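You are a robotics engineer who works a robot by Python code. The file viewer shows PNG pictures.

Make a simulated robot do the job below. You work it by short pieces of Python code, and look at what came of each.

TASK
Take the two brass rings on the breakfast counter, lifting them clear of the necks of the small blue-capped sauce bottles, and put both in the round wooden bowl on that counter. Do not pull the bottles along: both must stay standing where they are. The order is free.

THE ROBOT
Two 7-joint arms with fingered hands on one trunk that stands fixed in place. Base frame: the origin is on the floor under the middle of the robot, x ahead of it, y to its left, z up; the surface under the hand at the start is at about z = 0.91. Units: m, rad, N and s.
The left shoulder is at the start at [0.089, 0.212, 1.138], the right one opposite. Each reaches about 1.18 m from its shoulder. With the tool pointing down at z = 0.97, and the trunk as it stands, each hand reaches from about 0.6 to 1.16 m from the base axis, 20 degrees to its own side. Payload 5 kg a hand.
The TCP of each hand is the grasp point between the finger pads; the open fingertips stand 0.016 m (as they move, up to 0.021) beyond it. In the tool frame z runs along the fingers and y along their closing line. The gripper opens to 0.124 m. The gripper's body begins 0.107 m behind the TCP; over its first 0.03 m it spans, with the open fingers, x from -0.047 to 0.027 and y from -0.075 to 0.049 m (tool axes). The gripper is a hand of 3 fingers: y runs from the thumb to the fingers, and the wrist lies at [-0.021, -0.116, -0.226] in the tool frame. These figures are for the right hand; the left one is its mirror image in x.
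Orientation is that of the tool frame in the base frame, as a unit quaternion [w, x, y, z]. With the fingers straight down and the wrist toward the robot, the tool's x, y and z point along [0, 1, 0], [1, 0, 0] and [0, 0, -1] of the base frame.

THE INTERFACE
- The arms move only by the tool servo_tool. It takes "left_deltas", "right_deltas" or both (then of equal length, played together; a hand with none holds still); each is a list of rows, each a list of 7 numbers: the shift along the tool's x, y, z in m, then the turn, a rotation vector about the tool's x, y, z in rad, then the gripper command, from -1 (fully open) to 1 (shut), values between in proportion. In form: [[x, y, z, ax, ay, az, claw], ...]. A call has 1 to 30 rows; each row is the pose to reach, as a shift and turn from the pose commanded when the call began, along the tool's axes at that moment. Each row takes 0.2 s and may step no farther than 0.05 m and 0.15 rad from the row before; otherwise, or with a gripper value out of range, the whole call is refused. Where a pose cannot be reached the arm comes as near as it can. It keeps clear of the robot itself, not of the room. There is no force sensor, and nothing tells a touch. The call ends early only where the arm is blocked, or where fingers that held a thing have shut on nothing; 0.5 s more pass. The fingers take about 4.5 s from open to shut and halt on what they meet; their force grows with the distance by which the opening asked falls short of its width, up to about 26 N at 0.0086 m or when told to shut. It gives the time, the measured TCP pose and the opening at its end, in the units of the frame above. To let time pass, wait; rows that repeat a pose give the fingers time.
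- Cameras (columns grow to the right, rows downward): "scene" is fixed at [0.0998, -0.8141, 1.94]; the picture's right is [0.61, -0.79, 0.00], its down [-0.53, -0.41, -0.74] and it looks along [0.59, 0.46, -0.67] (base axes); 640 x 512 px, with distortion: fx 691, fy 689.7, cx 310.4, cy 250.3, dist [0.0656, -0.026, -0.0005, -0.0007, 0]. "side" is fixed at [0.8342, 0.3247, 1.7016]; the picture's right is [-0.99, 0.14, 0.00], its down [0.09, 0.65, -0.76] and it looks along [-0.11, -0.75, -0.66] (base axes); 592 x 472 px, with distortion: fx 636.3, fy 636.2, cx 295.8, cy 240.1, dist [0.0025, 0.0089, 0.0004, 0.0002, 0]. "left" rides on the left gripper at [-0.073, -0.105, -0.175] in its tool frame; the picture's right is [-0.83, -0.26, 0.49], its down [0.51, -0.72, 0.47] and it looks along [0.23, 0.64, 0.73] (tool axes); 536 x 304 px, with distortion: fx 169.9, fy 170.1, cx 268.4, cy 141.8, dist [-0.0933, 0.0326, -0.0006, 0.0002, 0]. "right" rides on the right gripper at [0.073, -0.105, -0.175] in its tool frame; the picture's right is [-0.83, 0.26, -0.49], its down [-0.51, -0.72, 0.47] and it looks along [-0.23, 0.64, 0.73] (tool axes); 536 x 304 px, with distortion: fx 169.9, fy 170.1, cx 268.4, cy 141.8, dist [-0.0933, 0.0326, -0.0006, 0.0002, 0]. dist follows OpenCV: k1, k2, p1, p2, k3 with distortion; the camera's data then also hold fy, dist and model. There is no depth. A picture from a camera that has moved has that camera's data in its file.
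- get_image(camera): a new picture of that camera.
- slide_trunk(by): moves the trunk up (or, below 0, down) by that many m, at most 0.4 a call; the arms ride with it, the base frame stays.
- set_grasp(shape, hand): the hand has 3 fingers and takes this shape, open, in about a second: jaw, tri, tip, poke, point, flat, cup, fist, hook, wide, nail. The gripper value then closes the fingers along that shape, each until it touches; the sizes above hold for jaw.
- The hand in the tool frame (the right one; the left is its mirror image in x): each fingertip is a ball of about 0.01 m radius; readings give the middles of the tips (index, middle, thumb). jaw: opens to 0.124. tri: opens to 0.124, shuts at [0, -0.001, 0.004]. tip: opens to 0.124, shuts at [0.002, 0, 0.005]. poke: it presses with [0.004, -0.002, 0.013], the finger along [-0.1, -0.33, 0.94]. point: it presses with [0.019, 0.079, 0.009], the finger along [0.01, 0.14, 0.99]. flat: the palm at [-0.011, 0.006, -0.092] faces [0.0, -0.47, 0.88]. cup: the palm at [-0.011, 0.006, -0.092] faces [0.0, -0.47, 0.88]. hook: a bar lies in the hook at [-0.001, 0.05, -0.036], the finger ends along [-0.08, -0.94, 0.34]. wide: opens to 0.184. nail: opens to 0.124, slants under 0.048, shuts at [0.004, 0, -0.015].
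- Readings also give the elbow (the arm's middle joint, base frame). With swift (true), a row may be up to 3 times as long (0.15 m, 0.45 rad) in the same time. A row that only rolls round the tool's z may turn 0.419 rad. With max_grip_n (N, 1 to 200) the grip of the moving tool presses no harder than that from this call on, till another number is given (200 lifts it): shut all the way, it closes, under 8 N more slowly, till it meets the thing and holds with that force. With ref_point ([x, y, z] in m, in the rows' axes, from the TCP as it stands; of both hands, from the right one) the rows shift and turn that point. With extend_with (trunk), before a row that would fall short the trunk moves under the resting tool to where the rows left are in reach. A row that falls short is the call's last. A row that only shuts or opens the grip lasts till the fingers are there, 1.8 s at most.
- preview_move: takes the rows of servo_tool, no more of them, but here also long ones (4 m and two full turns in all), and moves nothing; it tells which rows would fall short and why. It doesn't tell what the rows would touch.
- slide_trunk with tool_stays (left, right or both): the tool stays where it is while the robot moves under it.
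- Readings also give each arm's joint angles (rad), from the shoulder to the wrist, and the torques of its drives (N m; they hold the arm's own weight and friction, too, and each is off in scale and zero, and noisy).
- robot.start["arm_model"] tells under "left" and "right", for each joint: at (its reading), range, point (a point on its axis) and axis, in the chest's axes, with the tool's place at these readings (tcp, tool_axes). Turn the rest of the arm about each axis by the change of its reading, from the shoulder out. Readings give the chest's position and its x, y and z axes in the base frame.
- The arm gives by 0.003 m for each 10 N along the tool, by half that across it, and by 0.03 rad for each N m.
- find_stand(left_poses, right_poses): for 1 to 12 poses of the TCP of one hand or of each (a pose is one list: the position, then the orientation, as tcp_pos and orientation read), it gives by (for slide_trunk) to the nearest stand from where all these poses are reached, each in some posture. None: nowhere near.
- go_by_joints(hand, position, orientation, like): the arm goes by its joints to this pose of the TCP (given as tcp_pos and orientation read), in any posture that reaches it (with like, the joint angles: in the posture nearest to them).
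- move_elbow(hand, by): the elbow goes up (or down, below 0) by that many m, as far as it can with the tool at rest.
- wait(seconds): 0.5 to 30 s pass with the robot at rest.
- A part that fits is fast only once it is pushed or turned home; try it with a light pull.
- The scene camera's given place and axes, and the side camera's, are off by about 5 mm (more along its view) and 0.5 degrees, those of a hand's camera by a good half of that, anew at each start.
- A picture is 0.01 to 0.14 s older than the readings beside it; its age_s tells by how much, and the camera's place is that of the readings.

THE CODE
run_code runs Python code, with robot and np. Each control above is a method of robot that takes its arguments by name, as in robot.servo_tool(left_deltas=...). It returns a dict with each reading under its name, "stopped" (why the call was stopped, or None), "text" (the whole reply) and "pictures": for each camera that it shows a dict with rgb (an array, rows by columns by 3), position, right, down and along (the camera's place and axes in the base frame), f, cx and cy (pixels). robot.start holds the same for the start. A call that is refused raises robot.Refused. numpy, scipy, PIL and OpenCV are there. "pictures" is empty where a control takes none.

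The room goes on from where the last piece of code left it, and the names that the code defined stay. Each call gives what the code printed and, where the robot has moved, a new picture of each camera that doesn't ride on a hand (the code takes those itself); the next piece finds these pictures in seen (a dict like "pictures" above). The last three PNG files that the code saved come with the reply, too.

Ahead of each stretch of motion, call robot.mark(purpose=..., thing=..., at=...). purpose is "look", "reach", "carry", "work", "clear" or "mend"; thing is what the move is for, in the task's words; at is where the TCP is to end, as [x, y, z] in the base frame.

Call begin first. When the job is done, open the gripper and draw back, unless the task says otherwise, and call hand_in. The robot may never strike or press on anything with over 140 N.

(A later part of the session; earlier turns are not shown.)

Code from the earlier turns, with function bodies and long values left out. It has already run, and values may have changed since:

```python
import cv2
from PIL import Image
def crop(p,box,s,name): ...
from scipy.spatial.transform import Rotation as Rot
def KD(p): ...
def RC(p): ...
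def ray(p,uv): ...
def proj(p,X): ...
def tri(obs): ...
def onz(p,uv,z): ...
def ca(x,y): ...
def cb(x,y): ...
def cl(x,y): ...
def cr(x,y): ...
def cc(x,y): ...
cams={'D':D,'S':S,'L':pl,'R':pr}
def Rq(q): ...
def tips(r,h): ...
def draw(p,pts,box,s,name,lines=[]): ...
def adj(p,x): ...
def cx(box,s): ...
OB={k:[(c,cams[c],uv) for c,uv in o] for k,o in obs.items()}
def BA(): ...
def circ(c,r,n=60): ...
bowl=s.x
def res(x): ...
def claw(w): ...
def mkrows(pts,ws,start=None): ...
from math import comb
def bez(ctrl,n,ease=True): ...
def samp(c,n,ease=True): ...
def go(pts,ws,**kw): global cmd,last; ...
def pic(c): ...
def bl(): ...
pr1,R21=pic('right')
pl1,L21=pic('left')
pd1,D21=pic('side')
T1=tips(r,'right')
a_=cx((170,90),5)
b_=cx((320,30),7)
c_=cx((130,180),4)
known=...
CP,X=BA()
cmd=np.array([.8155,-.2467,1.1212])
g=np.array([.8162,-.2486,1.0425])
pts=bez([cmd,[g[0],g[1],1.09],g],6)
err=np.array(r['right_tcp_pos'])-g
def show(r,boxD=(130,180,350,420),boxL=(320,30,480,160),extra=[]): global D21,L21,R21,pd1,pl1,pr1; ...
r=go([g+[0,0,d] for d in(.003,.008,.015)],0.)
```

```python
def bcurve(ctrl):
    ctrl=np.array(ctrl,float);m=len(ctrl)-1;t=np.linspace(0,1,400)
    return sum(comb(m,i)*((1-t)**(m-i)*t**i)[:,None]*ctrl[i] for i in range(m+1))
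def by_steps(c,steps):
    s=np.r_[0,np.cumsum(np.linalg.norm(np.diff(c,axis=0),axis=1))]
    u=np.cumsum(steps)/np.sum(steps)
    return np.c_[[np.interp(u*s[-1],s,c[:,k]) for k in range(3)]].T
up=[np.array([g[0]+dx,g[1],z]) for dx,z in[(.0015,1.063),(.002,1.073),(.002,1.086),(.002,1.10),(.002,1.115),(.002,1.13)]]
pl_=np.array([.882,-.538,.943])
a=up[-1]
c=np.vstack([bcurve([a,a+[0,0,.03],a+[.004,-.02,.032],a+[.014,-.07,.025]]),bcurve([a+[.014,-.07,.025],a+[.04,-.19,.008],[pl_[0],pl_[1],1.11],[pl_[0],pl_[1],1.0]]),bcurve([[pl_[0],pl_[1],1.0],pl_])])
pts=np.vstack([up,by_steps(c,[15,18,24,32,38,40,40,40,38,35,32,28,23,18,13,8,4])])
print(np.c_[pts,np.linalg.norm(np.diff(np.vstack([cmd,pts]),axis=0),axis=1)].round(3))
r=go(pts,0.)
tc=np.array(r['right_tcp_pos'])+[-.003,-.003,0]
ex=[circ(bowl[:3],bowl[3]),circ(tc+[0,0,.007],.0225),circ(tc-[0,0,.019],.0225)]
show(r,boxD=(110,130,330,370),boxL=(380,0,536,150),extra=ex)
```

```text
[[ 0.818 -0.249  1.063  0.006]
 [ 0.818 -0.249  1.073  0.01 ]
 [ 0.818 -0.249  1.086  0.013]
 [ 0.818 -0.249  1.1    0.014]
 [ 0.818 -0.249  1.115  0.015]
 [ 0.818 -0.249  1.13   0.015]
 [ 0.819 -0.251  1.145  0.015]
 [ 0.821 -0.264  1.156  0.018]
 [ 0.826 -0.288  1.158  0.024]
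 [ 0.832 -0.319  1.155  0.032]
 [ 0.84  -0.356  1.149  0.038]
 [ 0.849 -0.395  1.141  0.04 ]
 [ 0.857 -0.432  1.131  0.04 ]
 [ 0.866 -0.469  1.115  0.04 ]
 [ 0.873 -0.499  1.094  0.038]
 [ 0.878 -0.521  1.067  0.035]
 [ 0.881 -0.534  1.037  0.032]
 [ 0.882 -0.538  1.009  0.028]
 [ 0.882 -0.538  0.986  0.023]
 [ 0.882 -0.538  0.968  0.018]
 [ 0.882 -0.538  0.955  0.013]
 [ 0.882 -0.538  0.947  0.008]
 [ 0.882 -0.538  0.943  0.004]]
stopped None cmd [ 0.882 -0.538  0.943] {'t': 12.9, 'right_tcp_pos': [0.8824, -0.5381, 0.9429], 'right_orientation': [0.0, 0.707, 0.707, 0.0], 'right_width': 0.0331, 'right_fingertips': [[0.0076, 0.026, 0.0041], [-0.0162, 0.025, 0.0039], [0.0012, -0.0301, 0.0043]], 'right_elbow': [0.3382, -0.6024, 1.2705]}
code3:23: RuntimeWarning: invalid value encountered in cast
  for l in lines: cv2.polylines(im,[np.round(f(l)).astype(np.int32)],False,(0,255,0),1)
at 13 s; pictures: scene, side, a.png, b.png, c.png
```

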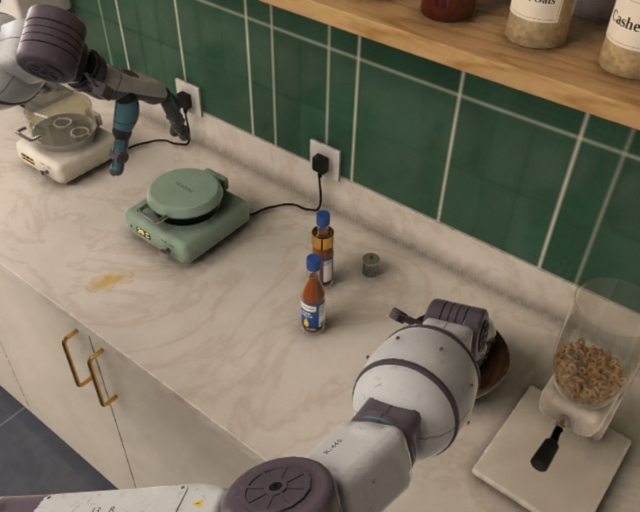

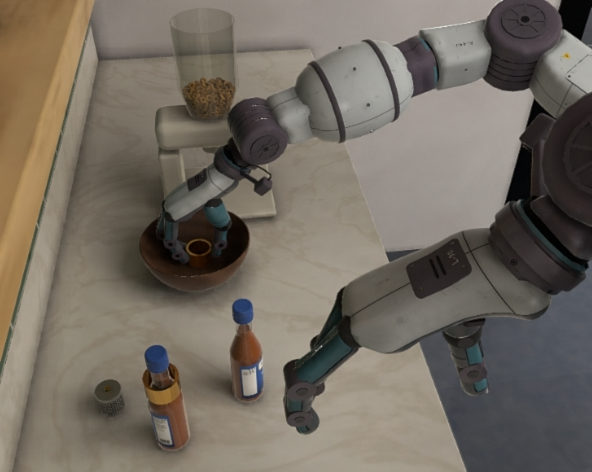

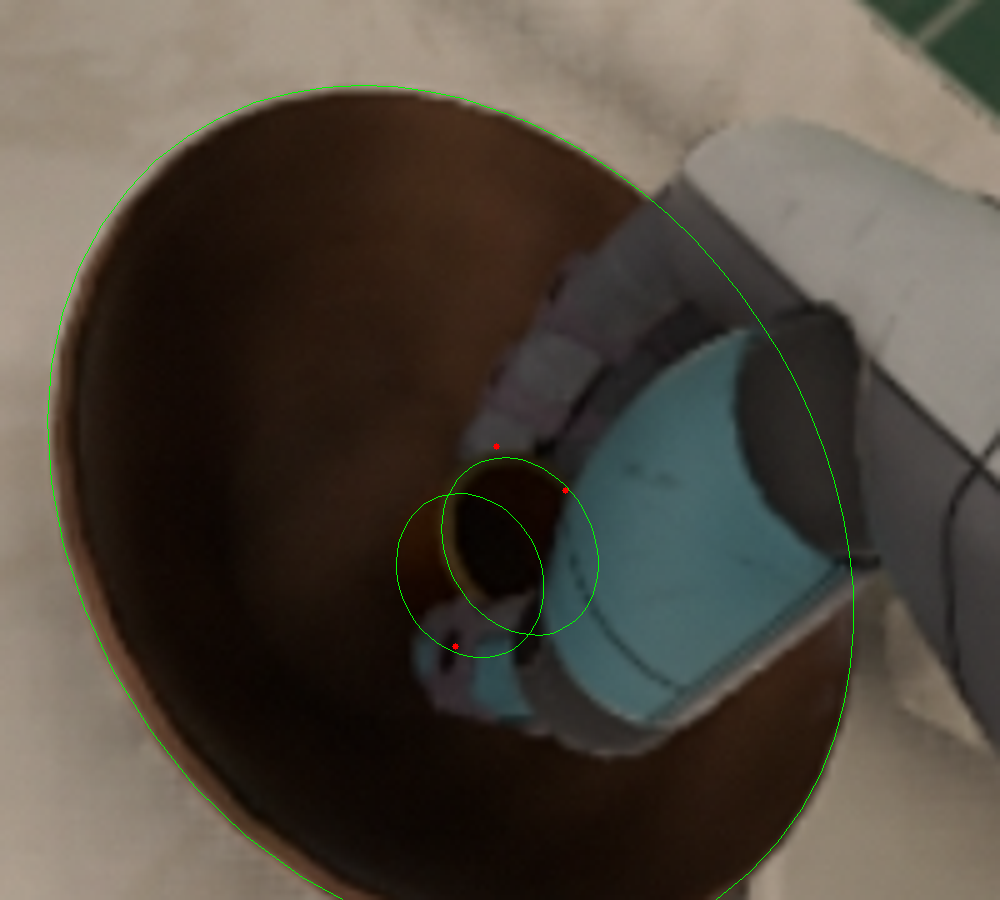

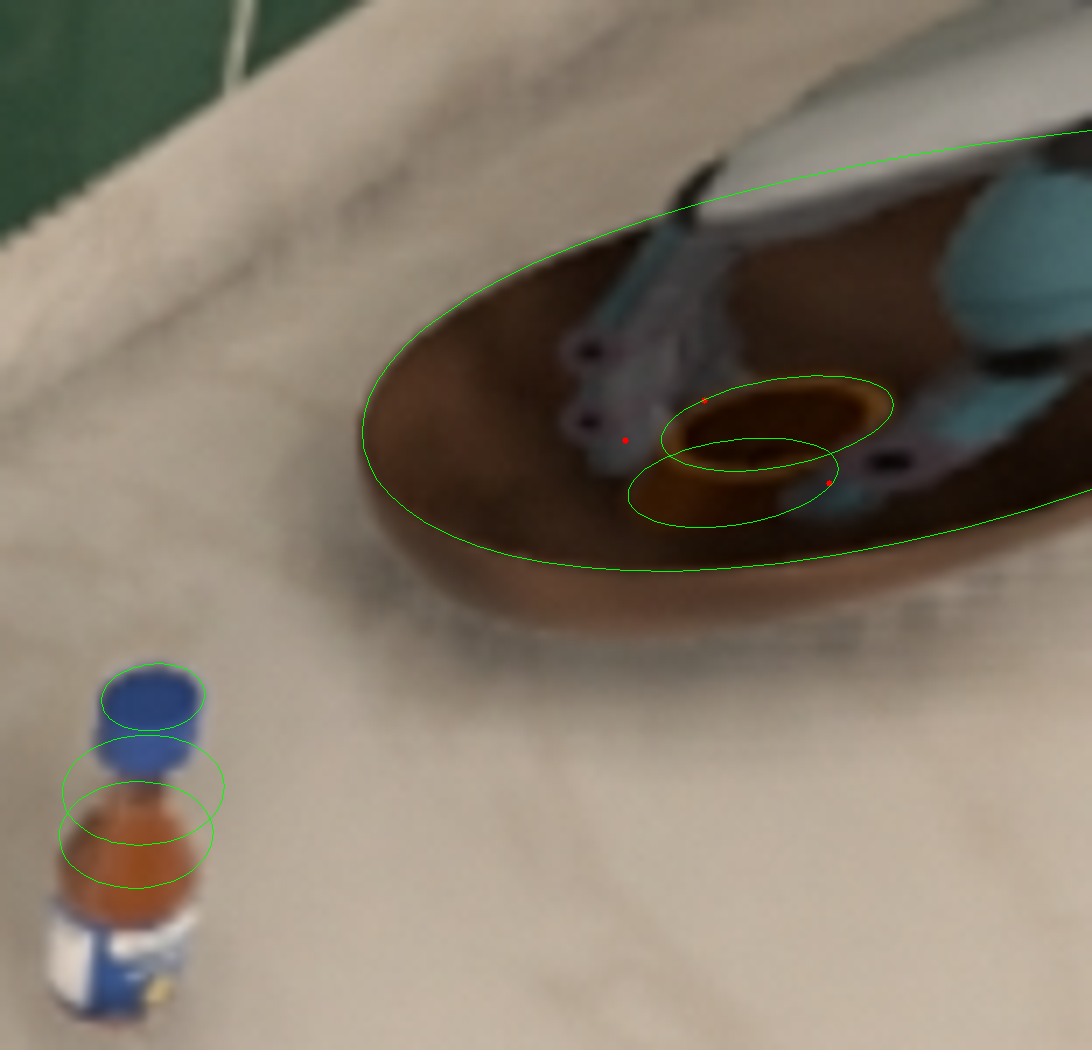

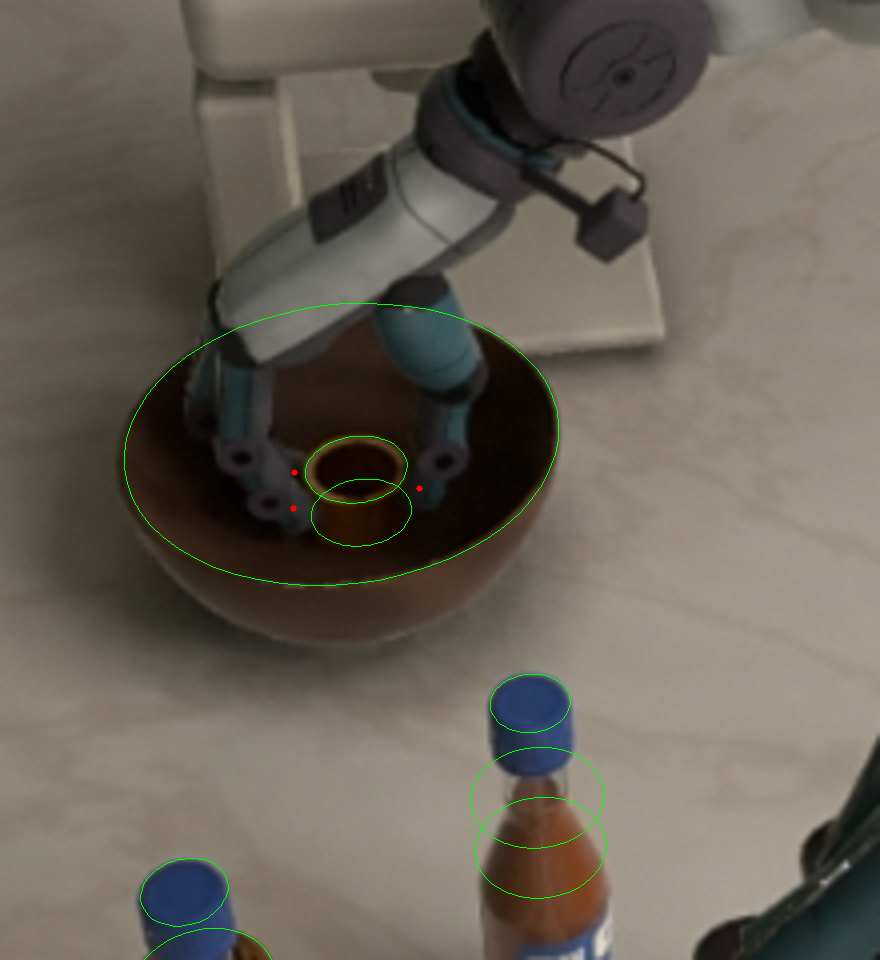

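```python
import warnings;warnings.filterwarnings('ignore')
p0=np.array([.882,-.538,.939])
r=go([p0],0.)
robot.mark(purpose='clear',thing='first brass ring in the wooden bowl',at=[.882,-.538,1.0])
r=go([p0,p0+[0,0,.006],p0+[0,0,.018],p0+[0,0,.038],p0+[0,0,.062]],[.052,.052,.052,.055,.06])
pd1,D21=pic('side');crop(pd1,(110,130,330,370),4,'a.png')
pr1,R21=pic('right');crop(pr1,(170,70,370,250),5,'b.png')
```

```text
stopped None cmd [ 0.882 -0.538  0.939] {'t': 13.4, 'right_tcp_pos': [0.8825, -0.5393, 0.9378], 'right_orientation': [0.0, 0.708, 0.706, 0.0], 'right_width': 0.0331, 'right_fingertips': [[0.0076, 0.026, 0.0041], [-0.0162, 0.025, 0.0039], [0.0012, -0.0301, 0.0043]], 'right_elbow': [0.3381, -0.5998, 1.2711]}
stopped None cmd [ 0.882 -0.538  1.001] {'t': 15.9, 'right_tcp_pos': [0.8829, -0.5383, 1.0005], 'right_orientation': [0.0, 0.707, 0.707, 0.0], 'right_width': 0.0578, 'right_fingertips': [[0.0077, 0.0392, 0.005], [-0.0157, 0.0398, 0.0049], [-0.0005, -0.0399, 0.0039]], 'right_elbow': [0.3318, -0.5985, 1.2889]}
at 16 s; pictures: scene, side, a.png, b.png
```

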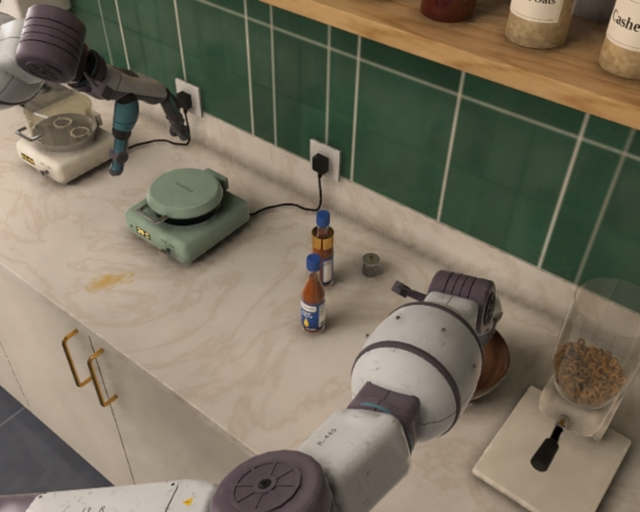

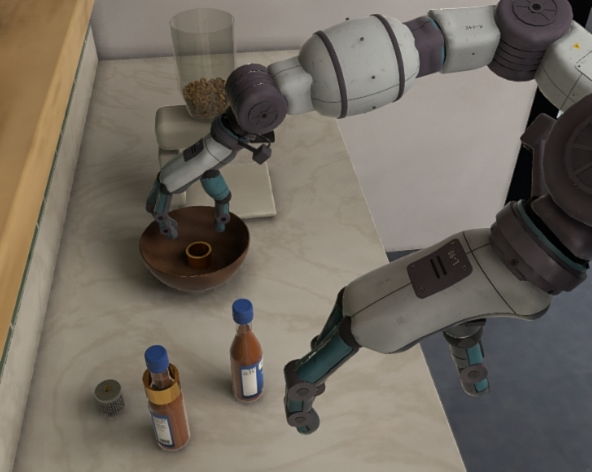

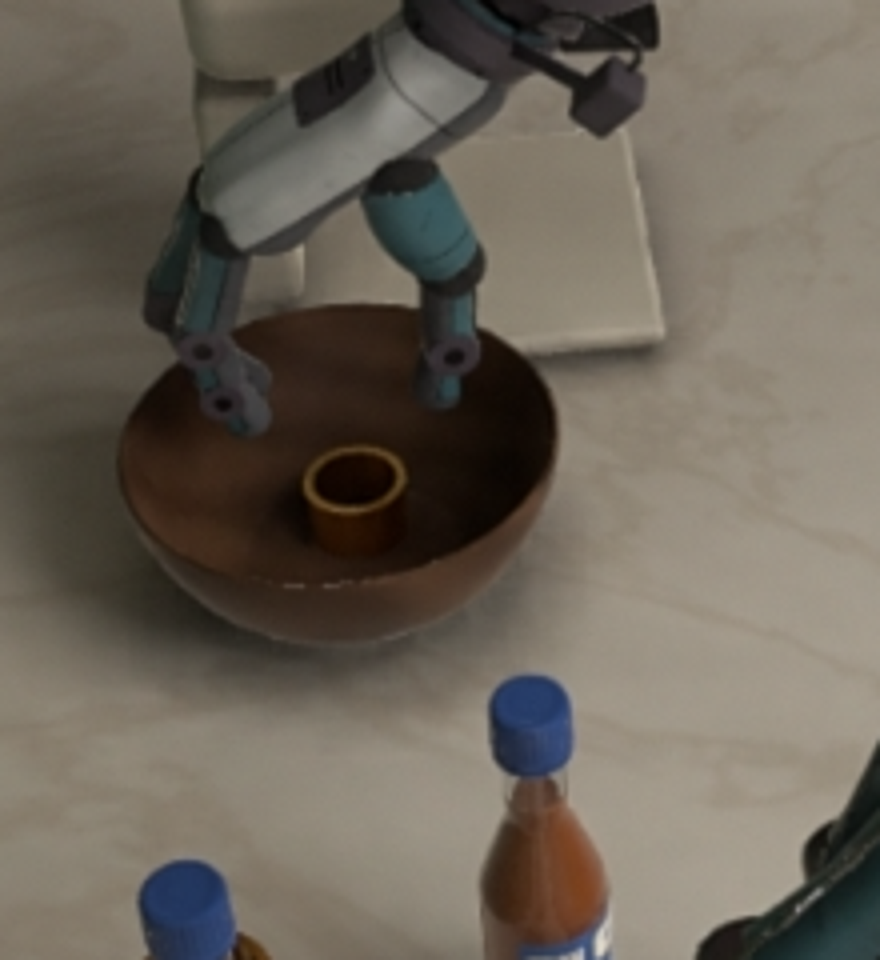

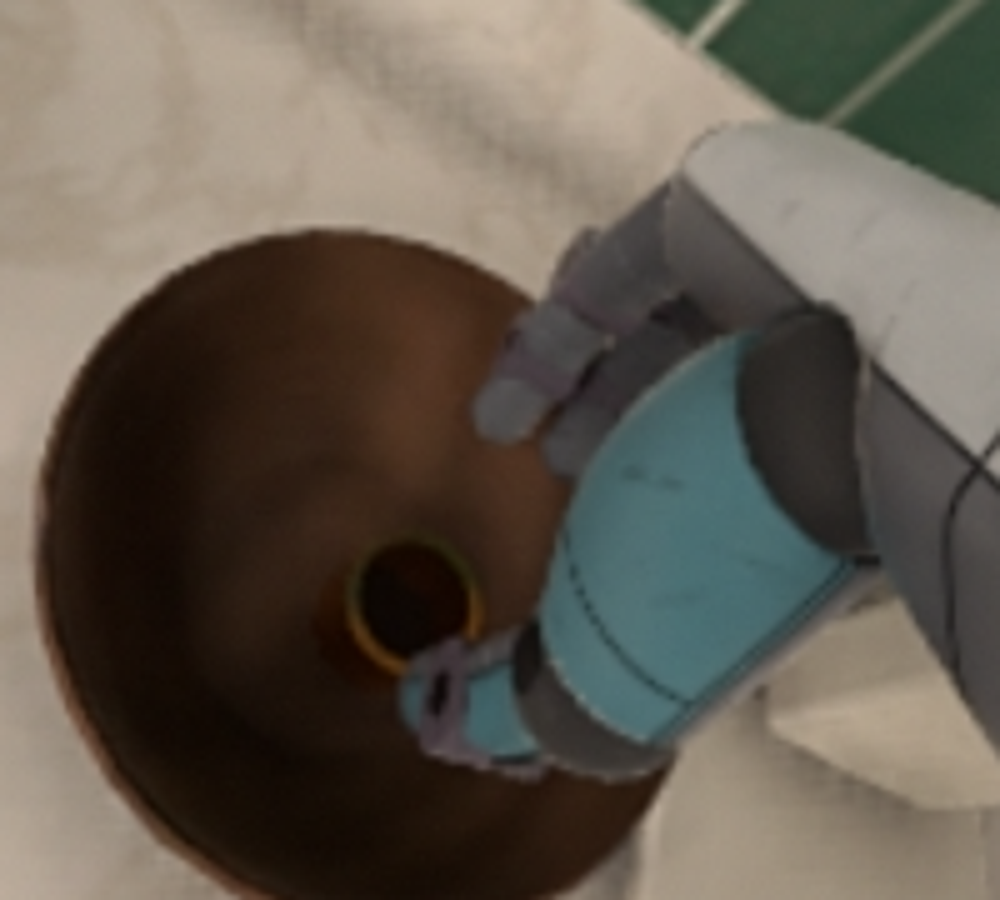

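```python
ring1=tri([(D21,cx((110,130),4)(355,480)),(R21,cx((170,70),5)(415,604))]);print(ring1)
g2=np.array([.9284,-.1843,1.0425])
robot.mark(purpose='reach',thing='brass ring on the far sauce bottle',at=list(map(float,g2)))
m=np.array([.921,-.29,1.15]);e=np.array([g2[0],g2[1],1.105])
c=np.vstack([bcurve([cmd,cmd+[0,0,.07],m+[-.018,-.15,-.008],m]),bcurve([m,m+[.007,.06,.003],e+[0,0,.048],e]),bcurve([e,g2])])
pts=by_steps(c,[12,22,32,39,42,42,42,42,40,36,30,24,20,18,16,13,9,5])
print(np.c_[pts,np.linalg.norm(np.diff(np.vstack([cmd,pts]),axis=0),axis=1)].round(3))
ws=np.r_[np.linspace(.062,.074,6),[.074]*8,np.linspace(.071,.062,4)]
r=go(pts,ws)
show(r,boxD=(60,220,290,472),boxL=(290,50,430,170))
```

```text
(array([ 0.8803995 , -0.53996492,  0.9442894 ]), [array([-0., -0.]), array([-0.,  0.])])
[[ 0.882 -0.537  1.014  0.013]
 [ 0.884 -0.53   1.036  0.023]
 [ 0.887 -0.512  1.064  0.034]
 [ 0.893 -0.482  1.091  0.041]
 [ 0.899 -0.444  1.113  0.044]
 [ 0.906 -0.403  1.13   0.044]
 [ 0.912 -0.361  1.141  0.044]
 [ 0.918 -0.318  1.148  0.044]
 [ 0.923 -0.276  1.151  0.042]
 [ 0.926 -0.238  1.15   0.038]
 [ 0.928 -0.207  1.144  0.031]
 [ 0.928 -0.189  1.127  0.025]
 [ 0.928 -0.184  1.107  0.021]
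 [ 0.928 -0.184  1.088  0.019]
 [ 0.928 -0.184  1.071  0.017]
 [ 0.928 -0.184  1.057  0.014]
 [ 0.928 -0.184  1.048  0.009]
 [ 0.928 -0.184  1.042  0.005]]
stopped None cmd [ 0.9284 -0.1843  1.0425] {'t': 20.0, 'right_tcp_pos': [0.9282, -0.1851, 1.0433], 'right_orientation': [0.0, 0.708, 0.706, 0.0], 'right_width': 0.0621, 'right_fingertips': [[0.0081, 0.0395, 0.0045], [-0.0167, 0.0413, 0.0057], [0.0001, -0.0407, 0.0043]], 'right_elbow': [0.4571, -0.4697, 1.3112]}
at 20 s; pictures: scene, side, a.png, b.png, c.png
```

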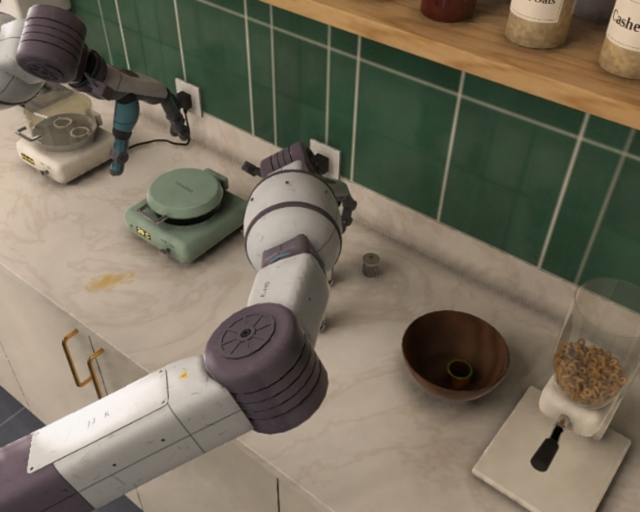

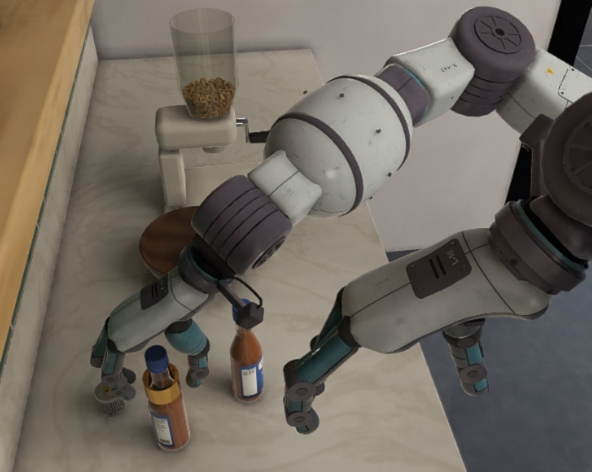

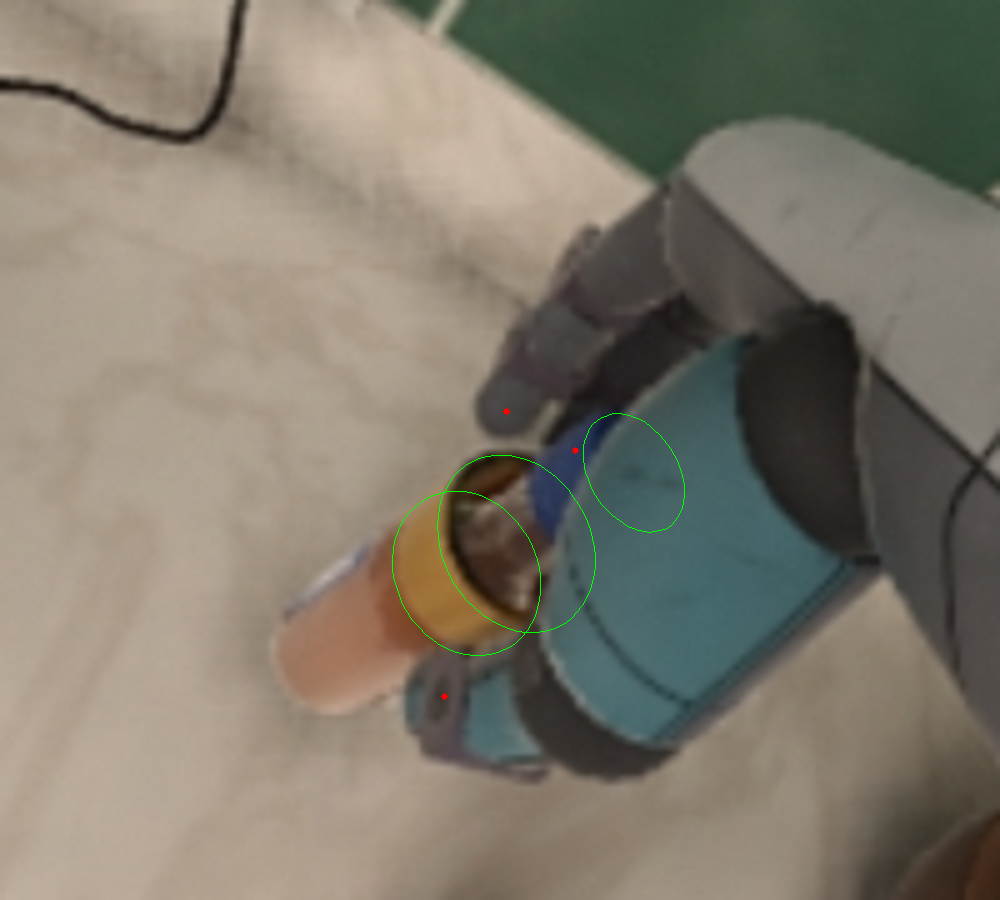

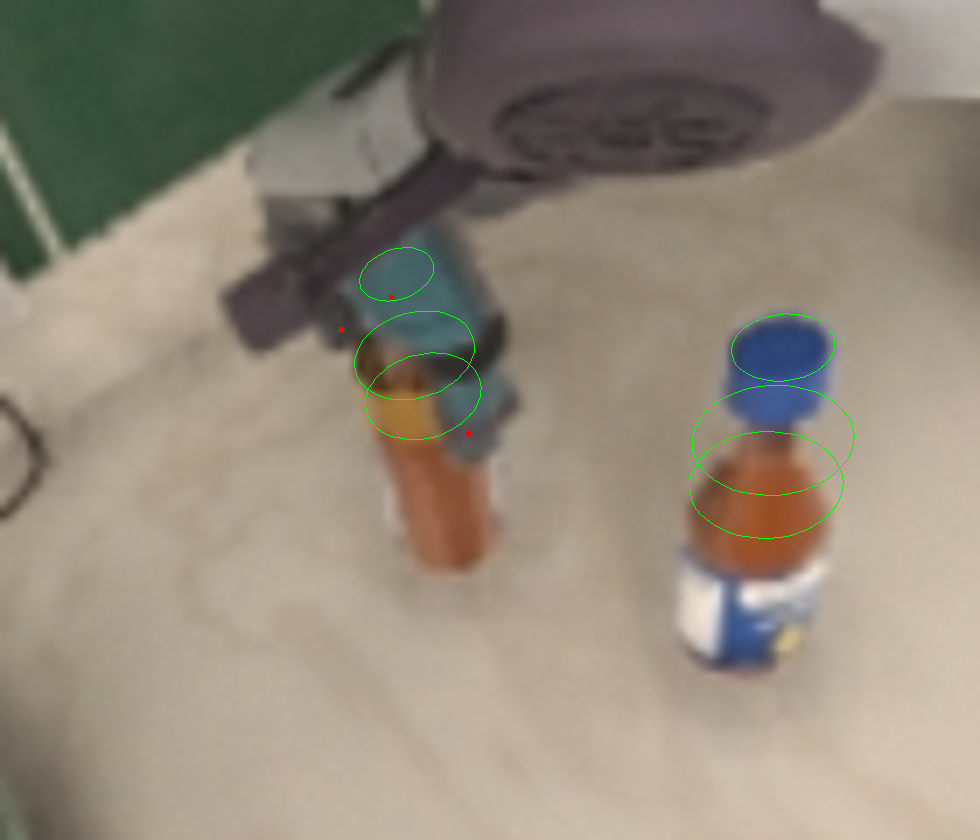

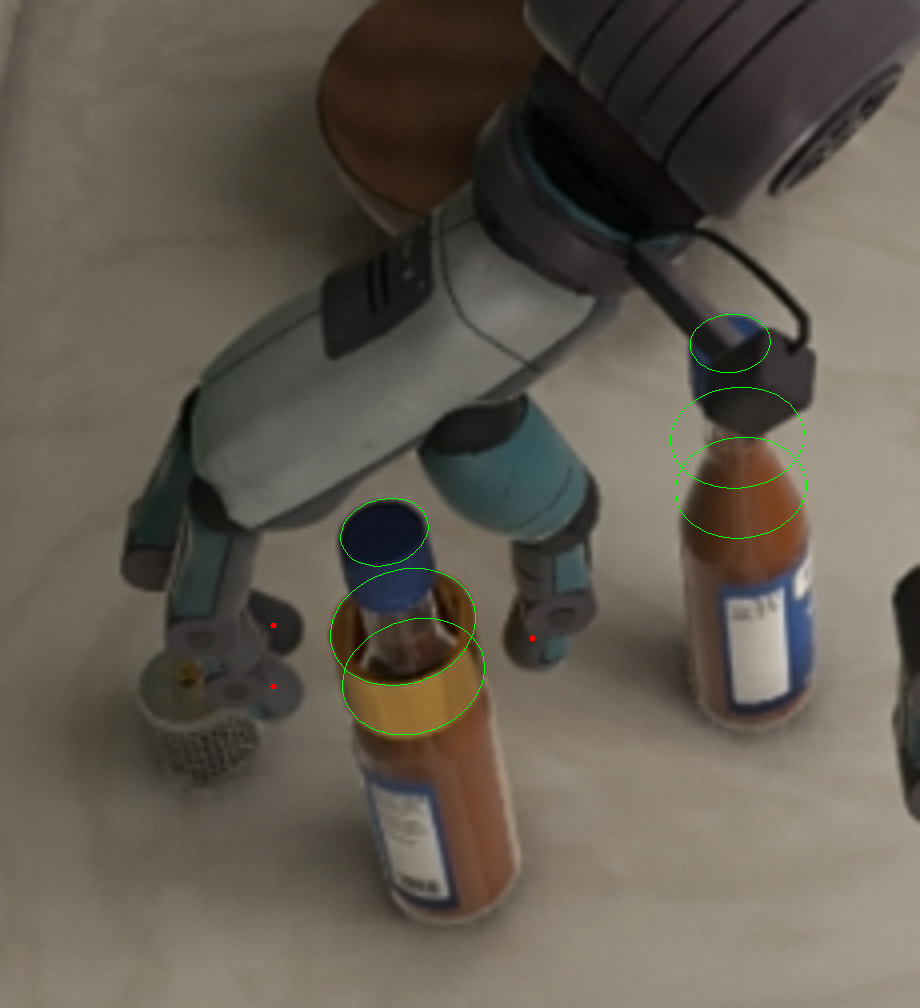

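```python
r=go([g2],0.,max_grip_n=10)
if .028<r['right_width']<.046:
    robot.mark(purpose='carry',thing='brass ring from the far bottle to the wooden bowl',at=[.883,-.489,.943])
    r=go([g2+[dx,0,d] for dx,d in((.0003,.003),(.0007,.008),(.001,.015))],0.)
show(r,boxD=(60,220,290,472),boxL=(290,50,430,170))
```

```text
stopped None cmd [ 0.9284 -0.1843  1.0425] {'t': 21.9, 'right_tcp_pos': [0.9283, -0.1849, 1.0433], 'right_orientation': [0.0, 0.707, 0.707, 0.0], 'right_width': 0.0303, 'right_fingertips': [[0.0089, 0.0221, 0.005], [-0.0149, 0.0243, 0.005], [0.0012, -0.0296, 0.0039]], 'right_elbow': [0.4571, -0.4697, 1.3112]}
stopped None cmd [ 0.9294 -0.1843  1.0575] {'t': 23.0, 'right_tcp_pos': [0.93, -0.1842, 1.0569], 'right_orientation': [0.0, 0.707, 0.707, 0.0], 'right_width': 0.0315, 'right_fingertips': [[0.0089, 0.0221, 0.005], [-0.014, 0.0233, 0.0046], [0.0012, -0.0296, 0.0039]], 'right_elbow': [0.4555, -0.4682, 1.3151]}
at 23 s; pictures: scene, side, a.png, b.png, c.png
```

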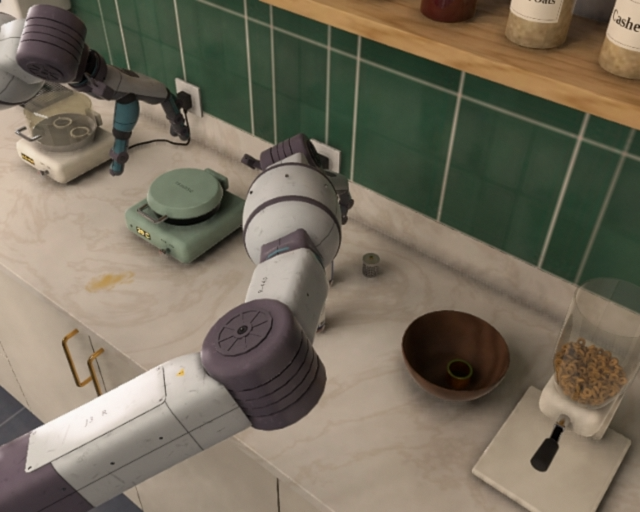

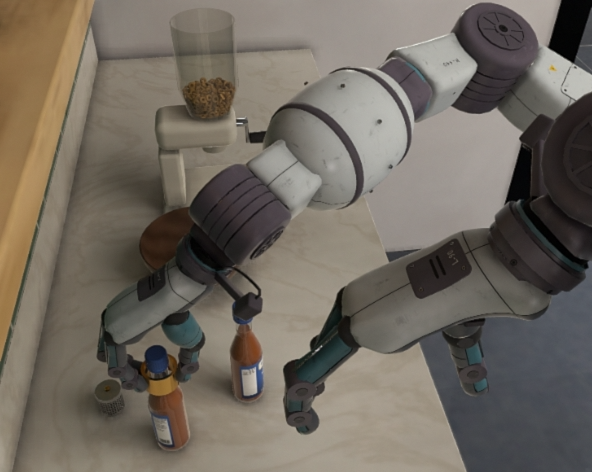

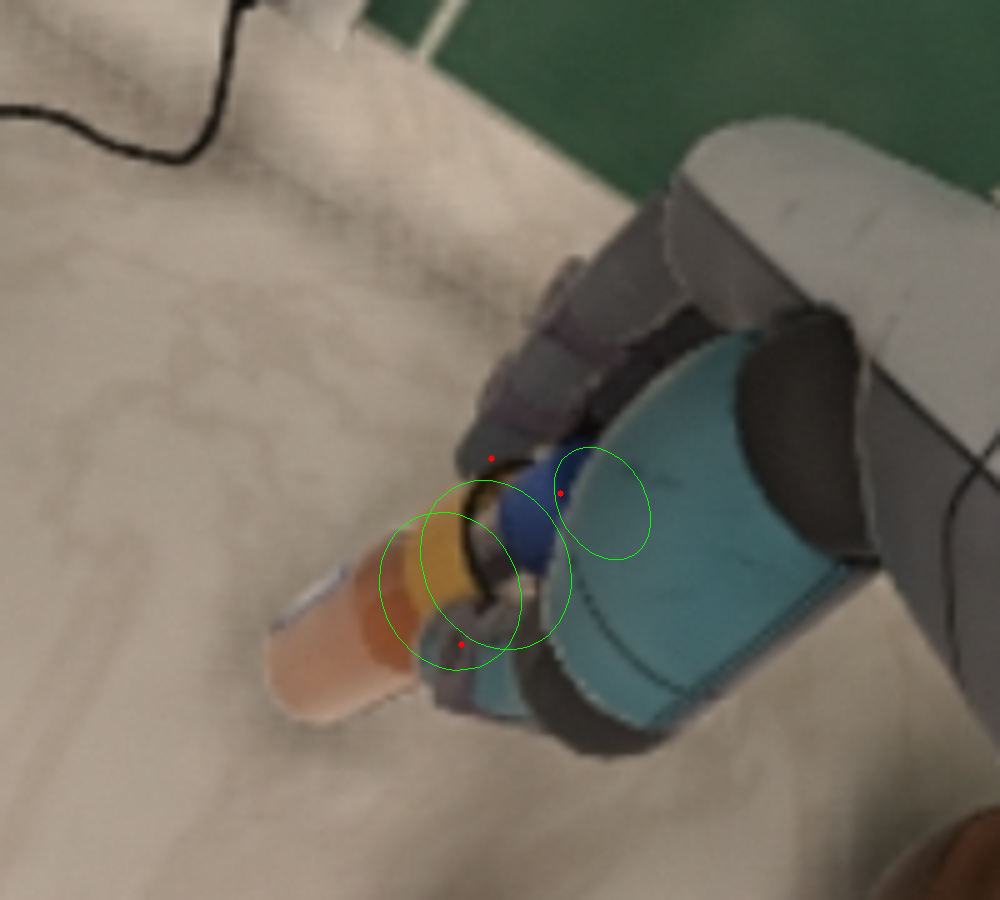

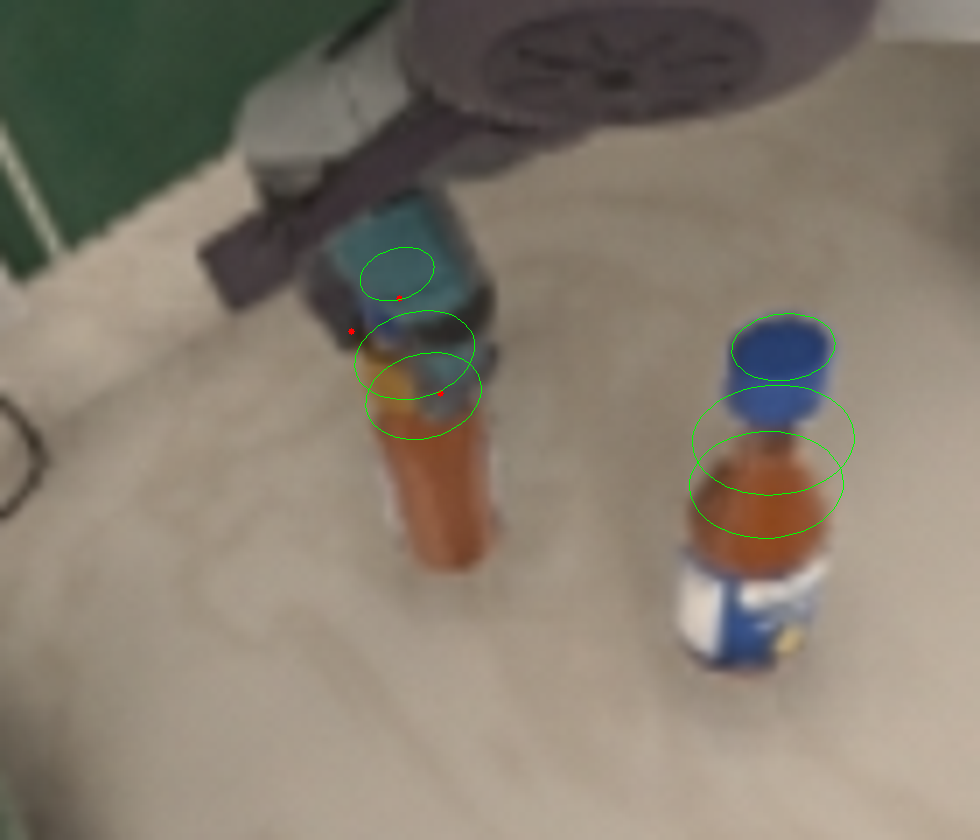

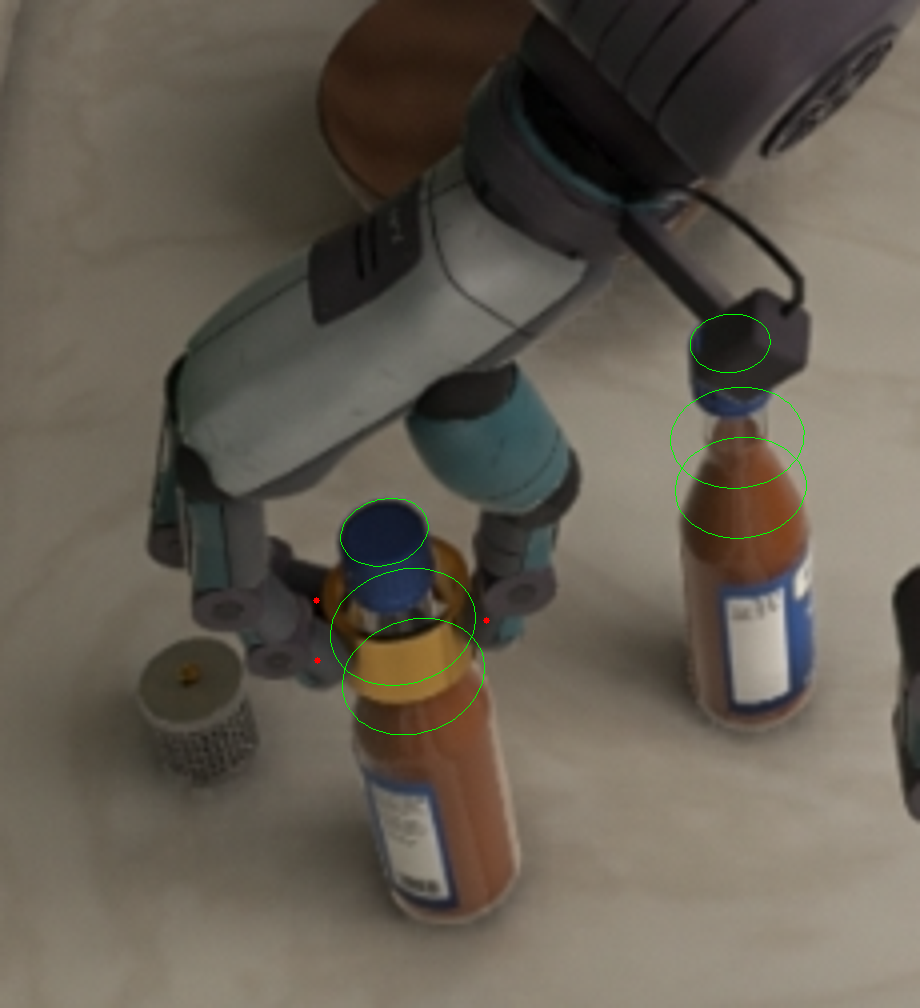

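```python
c0=X['fring']+[0,0,.014]
ls=[circ(c0,.0225),circ(c0-[0,0,.026],.0225)]
A=draw(R21,[],(235,140,305,210),10,None,ls);B=draw(R21,[],(235,140,305,210),10,None)
C=draw(D21,[],(125,335,195,405),10,None,ls);E=draw(D21,[],(125,335,195,405),10,None)
Image.fromarray(np.hstack([A,B])).save('a.png');Image.fromarray(np.hstack([C,E])).save('b.png')
```

```text
at 23 s; pictures: a.png, b.png
```

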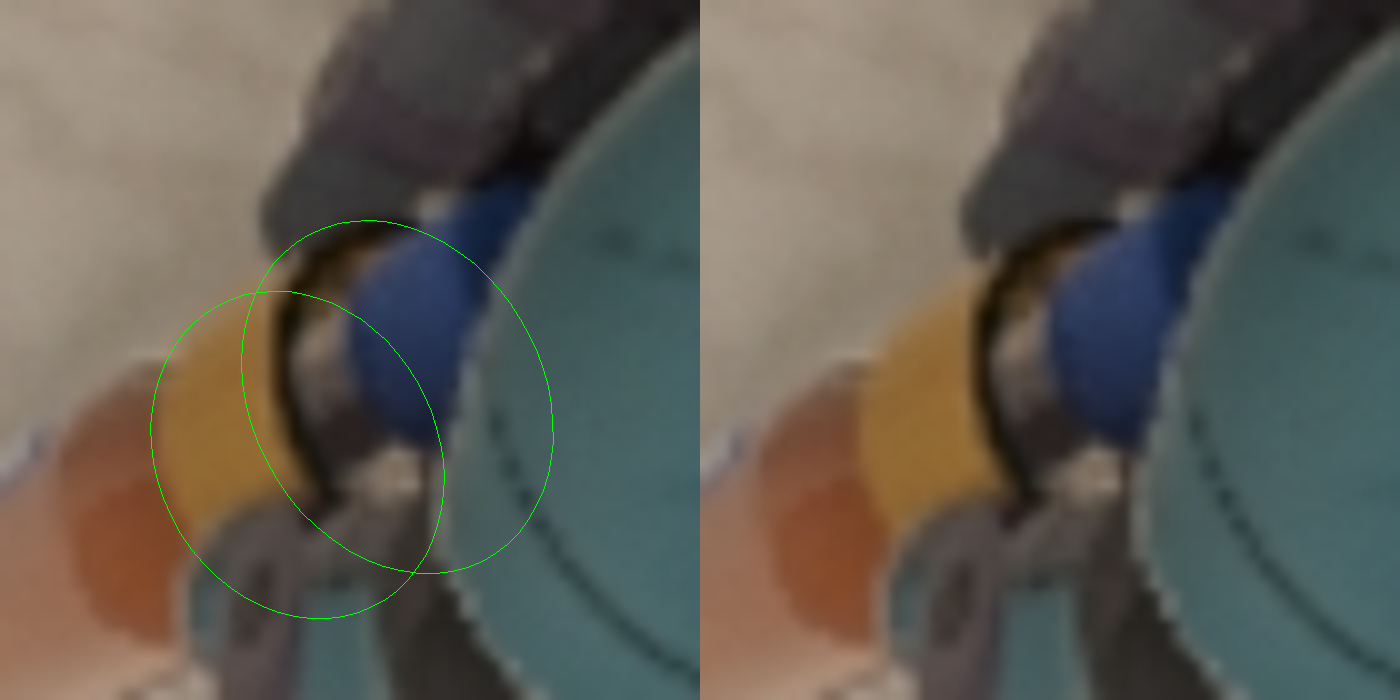

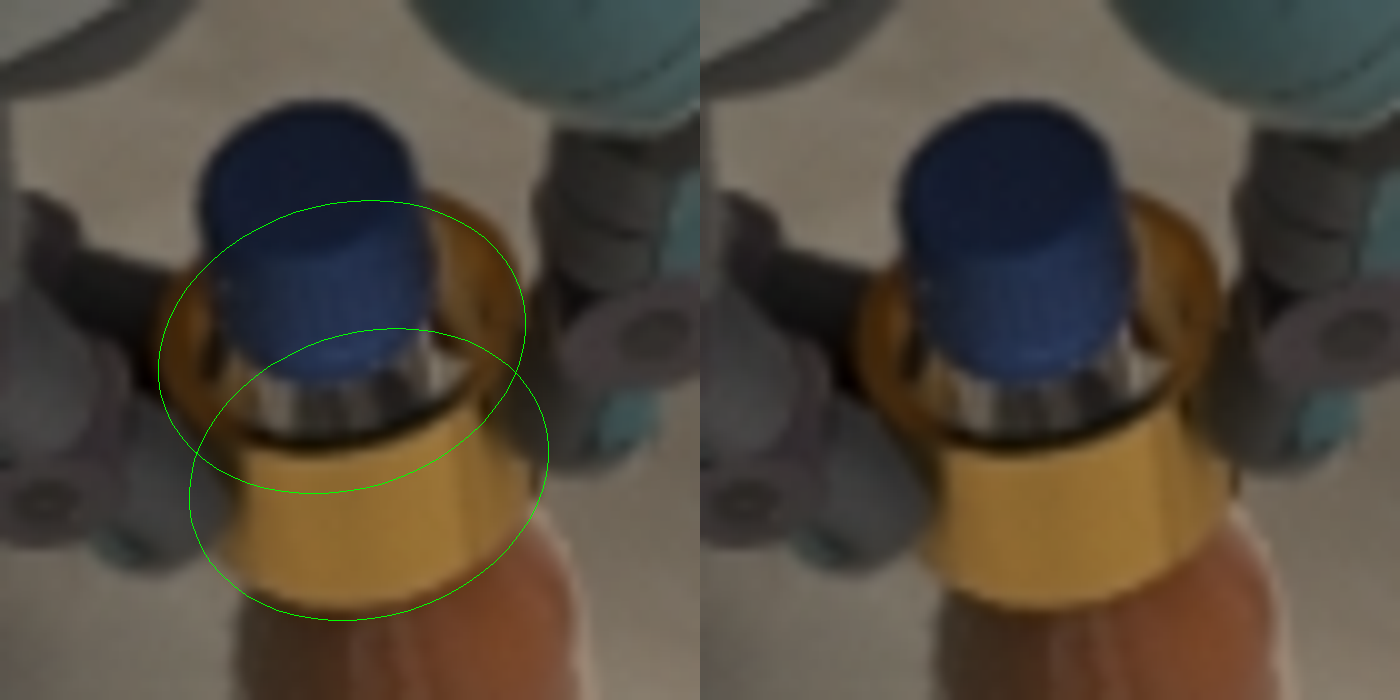

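```python
d_=cx((125,335),10);r_=cx((235,140),10)
E_=[(D21,+1,[d_(*u) for u in[(152,355),(165,295),(200,248),(430,188),(490,222),(520,290),(510,345),(470,402),(400,440),(330,455),(255,448),(180,410)]]),
(D21,-1,[d_(*u) for u in[(235,565),(280,598),(345,611),(420,598),(490,555),(530,505)]]),
(R21,+1,[r_(*u) for u in[(272,360),(280,300),(320,240),(385,217),(415,220),(280,425),(305,485)]]),
(R21,-1,[r_(*u) for u in[(160,420),(175,360),(170,490),(195,535)]])]
def rim(x,s,rad=.0223,n=1500): return x[:3]+Rot.from_rotvec([x[3],x[4],0]).apply(circ([0,0,.013*s],rad,n))
def res(x):
    o=[]
    for p,s,us in E_:
        q=proj(p,rim(x,s)).astype(np.float32)
        o+=[cv2.pointPolygonTest(q,(float(u[0]),float(u[1])),True) for u in us]
    return np.array(o)
x=np.r_[c0,0.1,0.]
for it in range(12):
    f=res(x);J=np.array([(res(x+e)-res(x-e))/(2*e.sum()) for e in np.diag([2e-4]*3+[5e-3]*2)]).T
    x=x-np.linalg.lstsq(J,f,rcond=None)[0]
print(x.round(4),np.degrees(x[3:]),f.round(2),np.sqrt(np.diag(np.linalg.inv(J.T@J)))*.4)
ringx=x
ls=[rim(x,1,n=60),rim(x,-1,n=60),rim(x,1,.019,60),circ(X['fcap']-[0,0,.022],.0135),circ(X['fcap']-[0,0,.002],.0135)]
Image.fromarray(np.hstack([draw(R21,[],(235,140,305,210),10,None,ls),draw(D21,[],(125,335,195,405),10,None,ls)])).save('a.png')
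```

```text
[ 0.9264 -0.1874  1.0535  0.0844  0.0073] [4.83294863 0.41942669] [-0.64 -0.66 -0.72 -0.78 -0.43  0.22  0.21 -0.15  0.14  0.3   0.46 -0.1
  0.58 -0.43 -0.99 -1.08 -0.61 -0.2   0.15  0.09  0.08  0.01 -0.07 -0.11
 -0.35 -0.06  0.33 -0.26 -0.01] [0.00024224 0.00032897 0.000482   0.011133   0.01421265]
at 23 s; pictures: a.png
```

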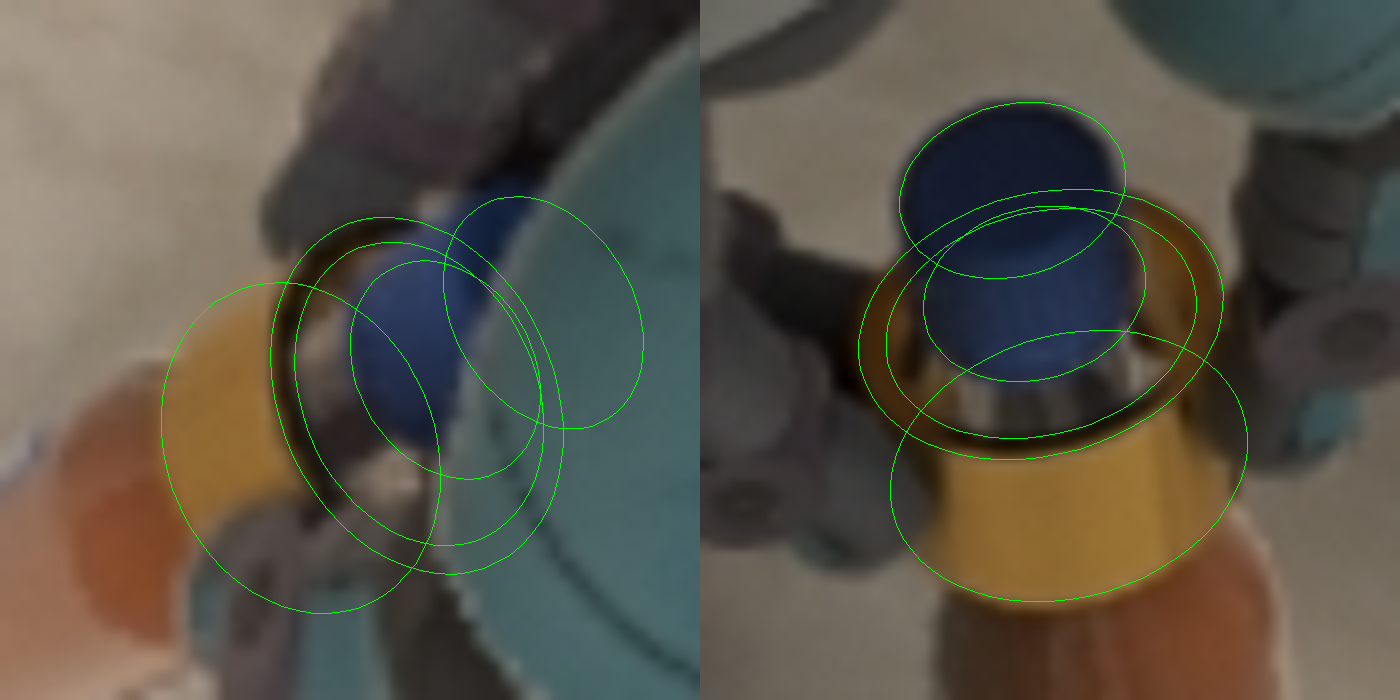

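```python
up=[np.array([.9299,-.1839,z]) for z in[1.063,1.073,1.086,1.10,1.115,1.13]]
p2=np.array([.883,-.4878,.942]);a=up[-1]
m=a+[-.008,-.07,.025]
c=np.vstack([bcurve([a,a+[0,0,.03],a+[-.002,-.02,.032],m]),bcurve([m,a+[-.025,-.20,.008],[p2[0],p2[1],1.11],[p2[0],p2[1],1.0]]),bcurve([[p2[0],p2[1],1.0],p2])])
pts=np.vstack([up,by_steps(c,[15,18,24,32,38,40,40,40,38,35,32,28,23,18,13,8,4])])
print(np.c_[pts,np.linalg.norm(np.diff(np.vstack([cmd,pts]),axis=0),axis=1)].round(3)[5:])
r=go(pts,0.)
show(r,boxD=(110,130,330,370),boxL=(380,0,536,150),extra=[circ(bowl[:3],bowl[3])])
```

```text
[[ 0.93  -0.184  1.13   0.015]
 [ 0.93  -0.187  1.145  0.015]
 [ 0.928 -0.2    1.156  0.018]
 [ 0.925 -0.225  1.158  0.025]
 [ 0.921 -0.257  1.155  0.033]
 [ 0.916 -0.296  1.149  0.039]
 [ 0.91  -0.336  1.141  0.041]
 [ 0.904 -0.375  1.131  0.041]
 [ 0.897 -0.413  1.116  0.041]
 [ 0.891 -0.446  1.095  0.039]
 [ 0.887 -0.469  1.068  0.036]
 [ 0.884 -0.483  1.038  0.033]
 [ 0.883 -0.487  1.01   0.029]
 [ 0.883 -0.488  0.986  0.024]
 [ 0.883 -0.488  0.968  0.019]
 [ 0.883 -0.488  0.954  0.013]
 [ 0.883 -0.488  0.946  0.008]
 [ 0.883 -0.488  0.942  0.004]]
stopped None cmd [ 0.883  -0.4878  0.942 ] {'t': 28.0, 'right_tcp_pos': [0.8836, -0.4878, 0.9413], 'right_orientation': [0.0, 0.707, 0.707, 0.0], 'right_width': 0.0315, 'right_fingertips': [[0.0089, 0.0221, 0.005], [-0.014, 0.0233, 0.0046], [0.0012, -0.0296, 0.0039]], 'right_elbow': [0.3397, -0.6148, 1.2246]}
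at 28 s; pictures: scene, side, a.png, b.png, c.png
```

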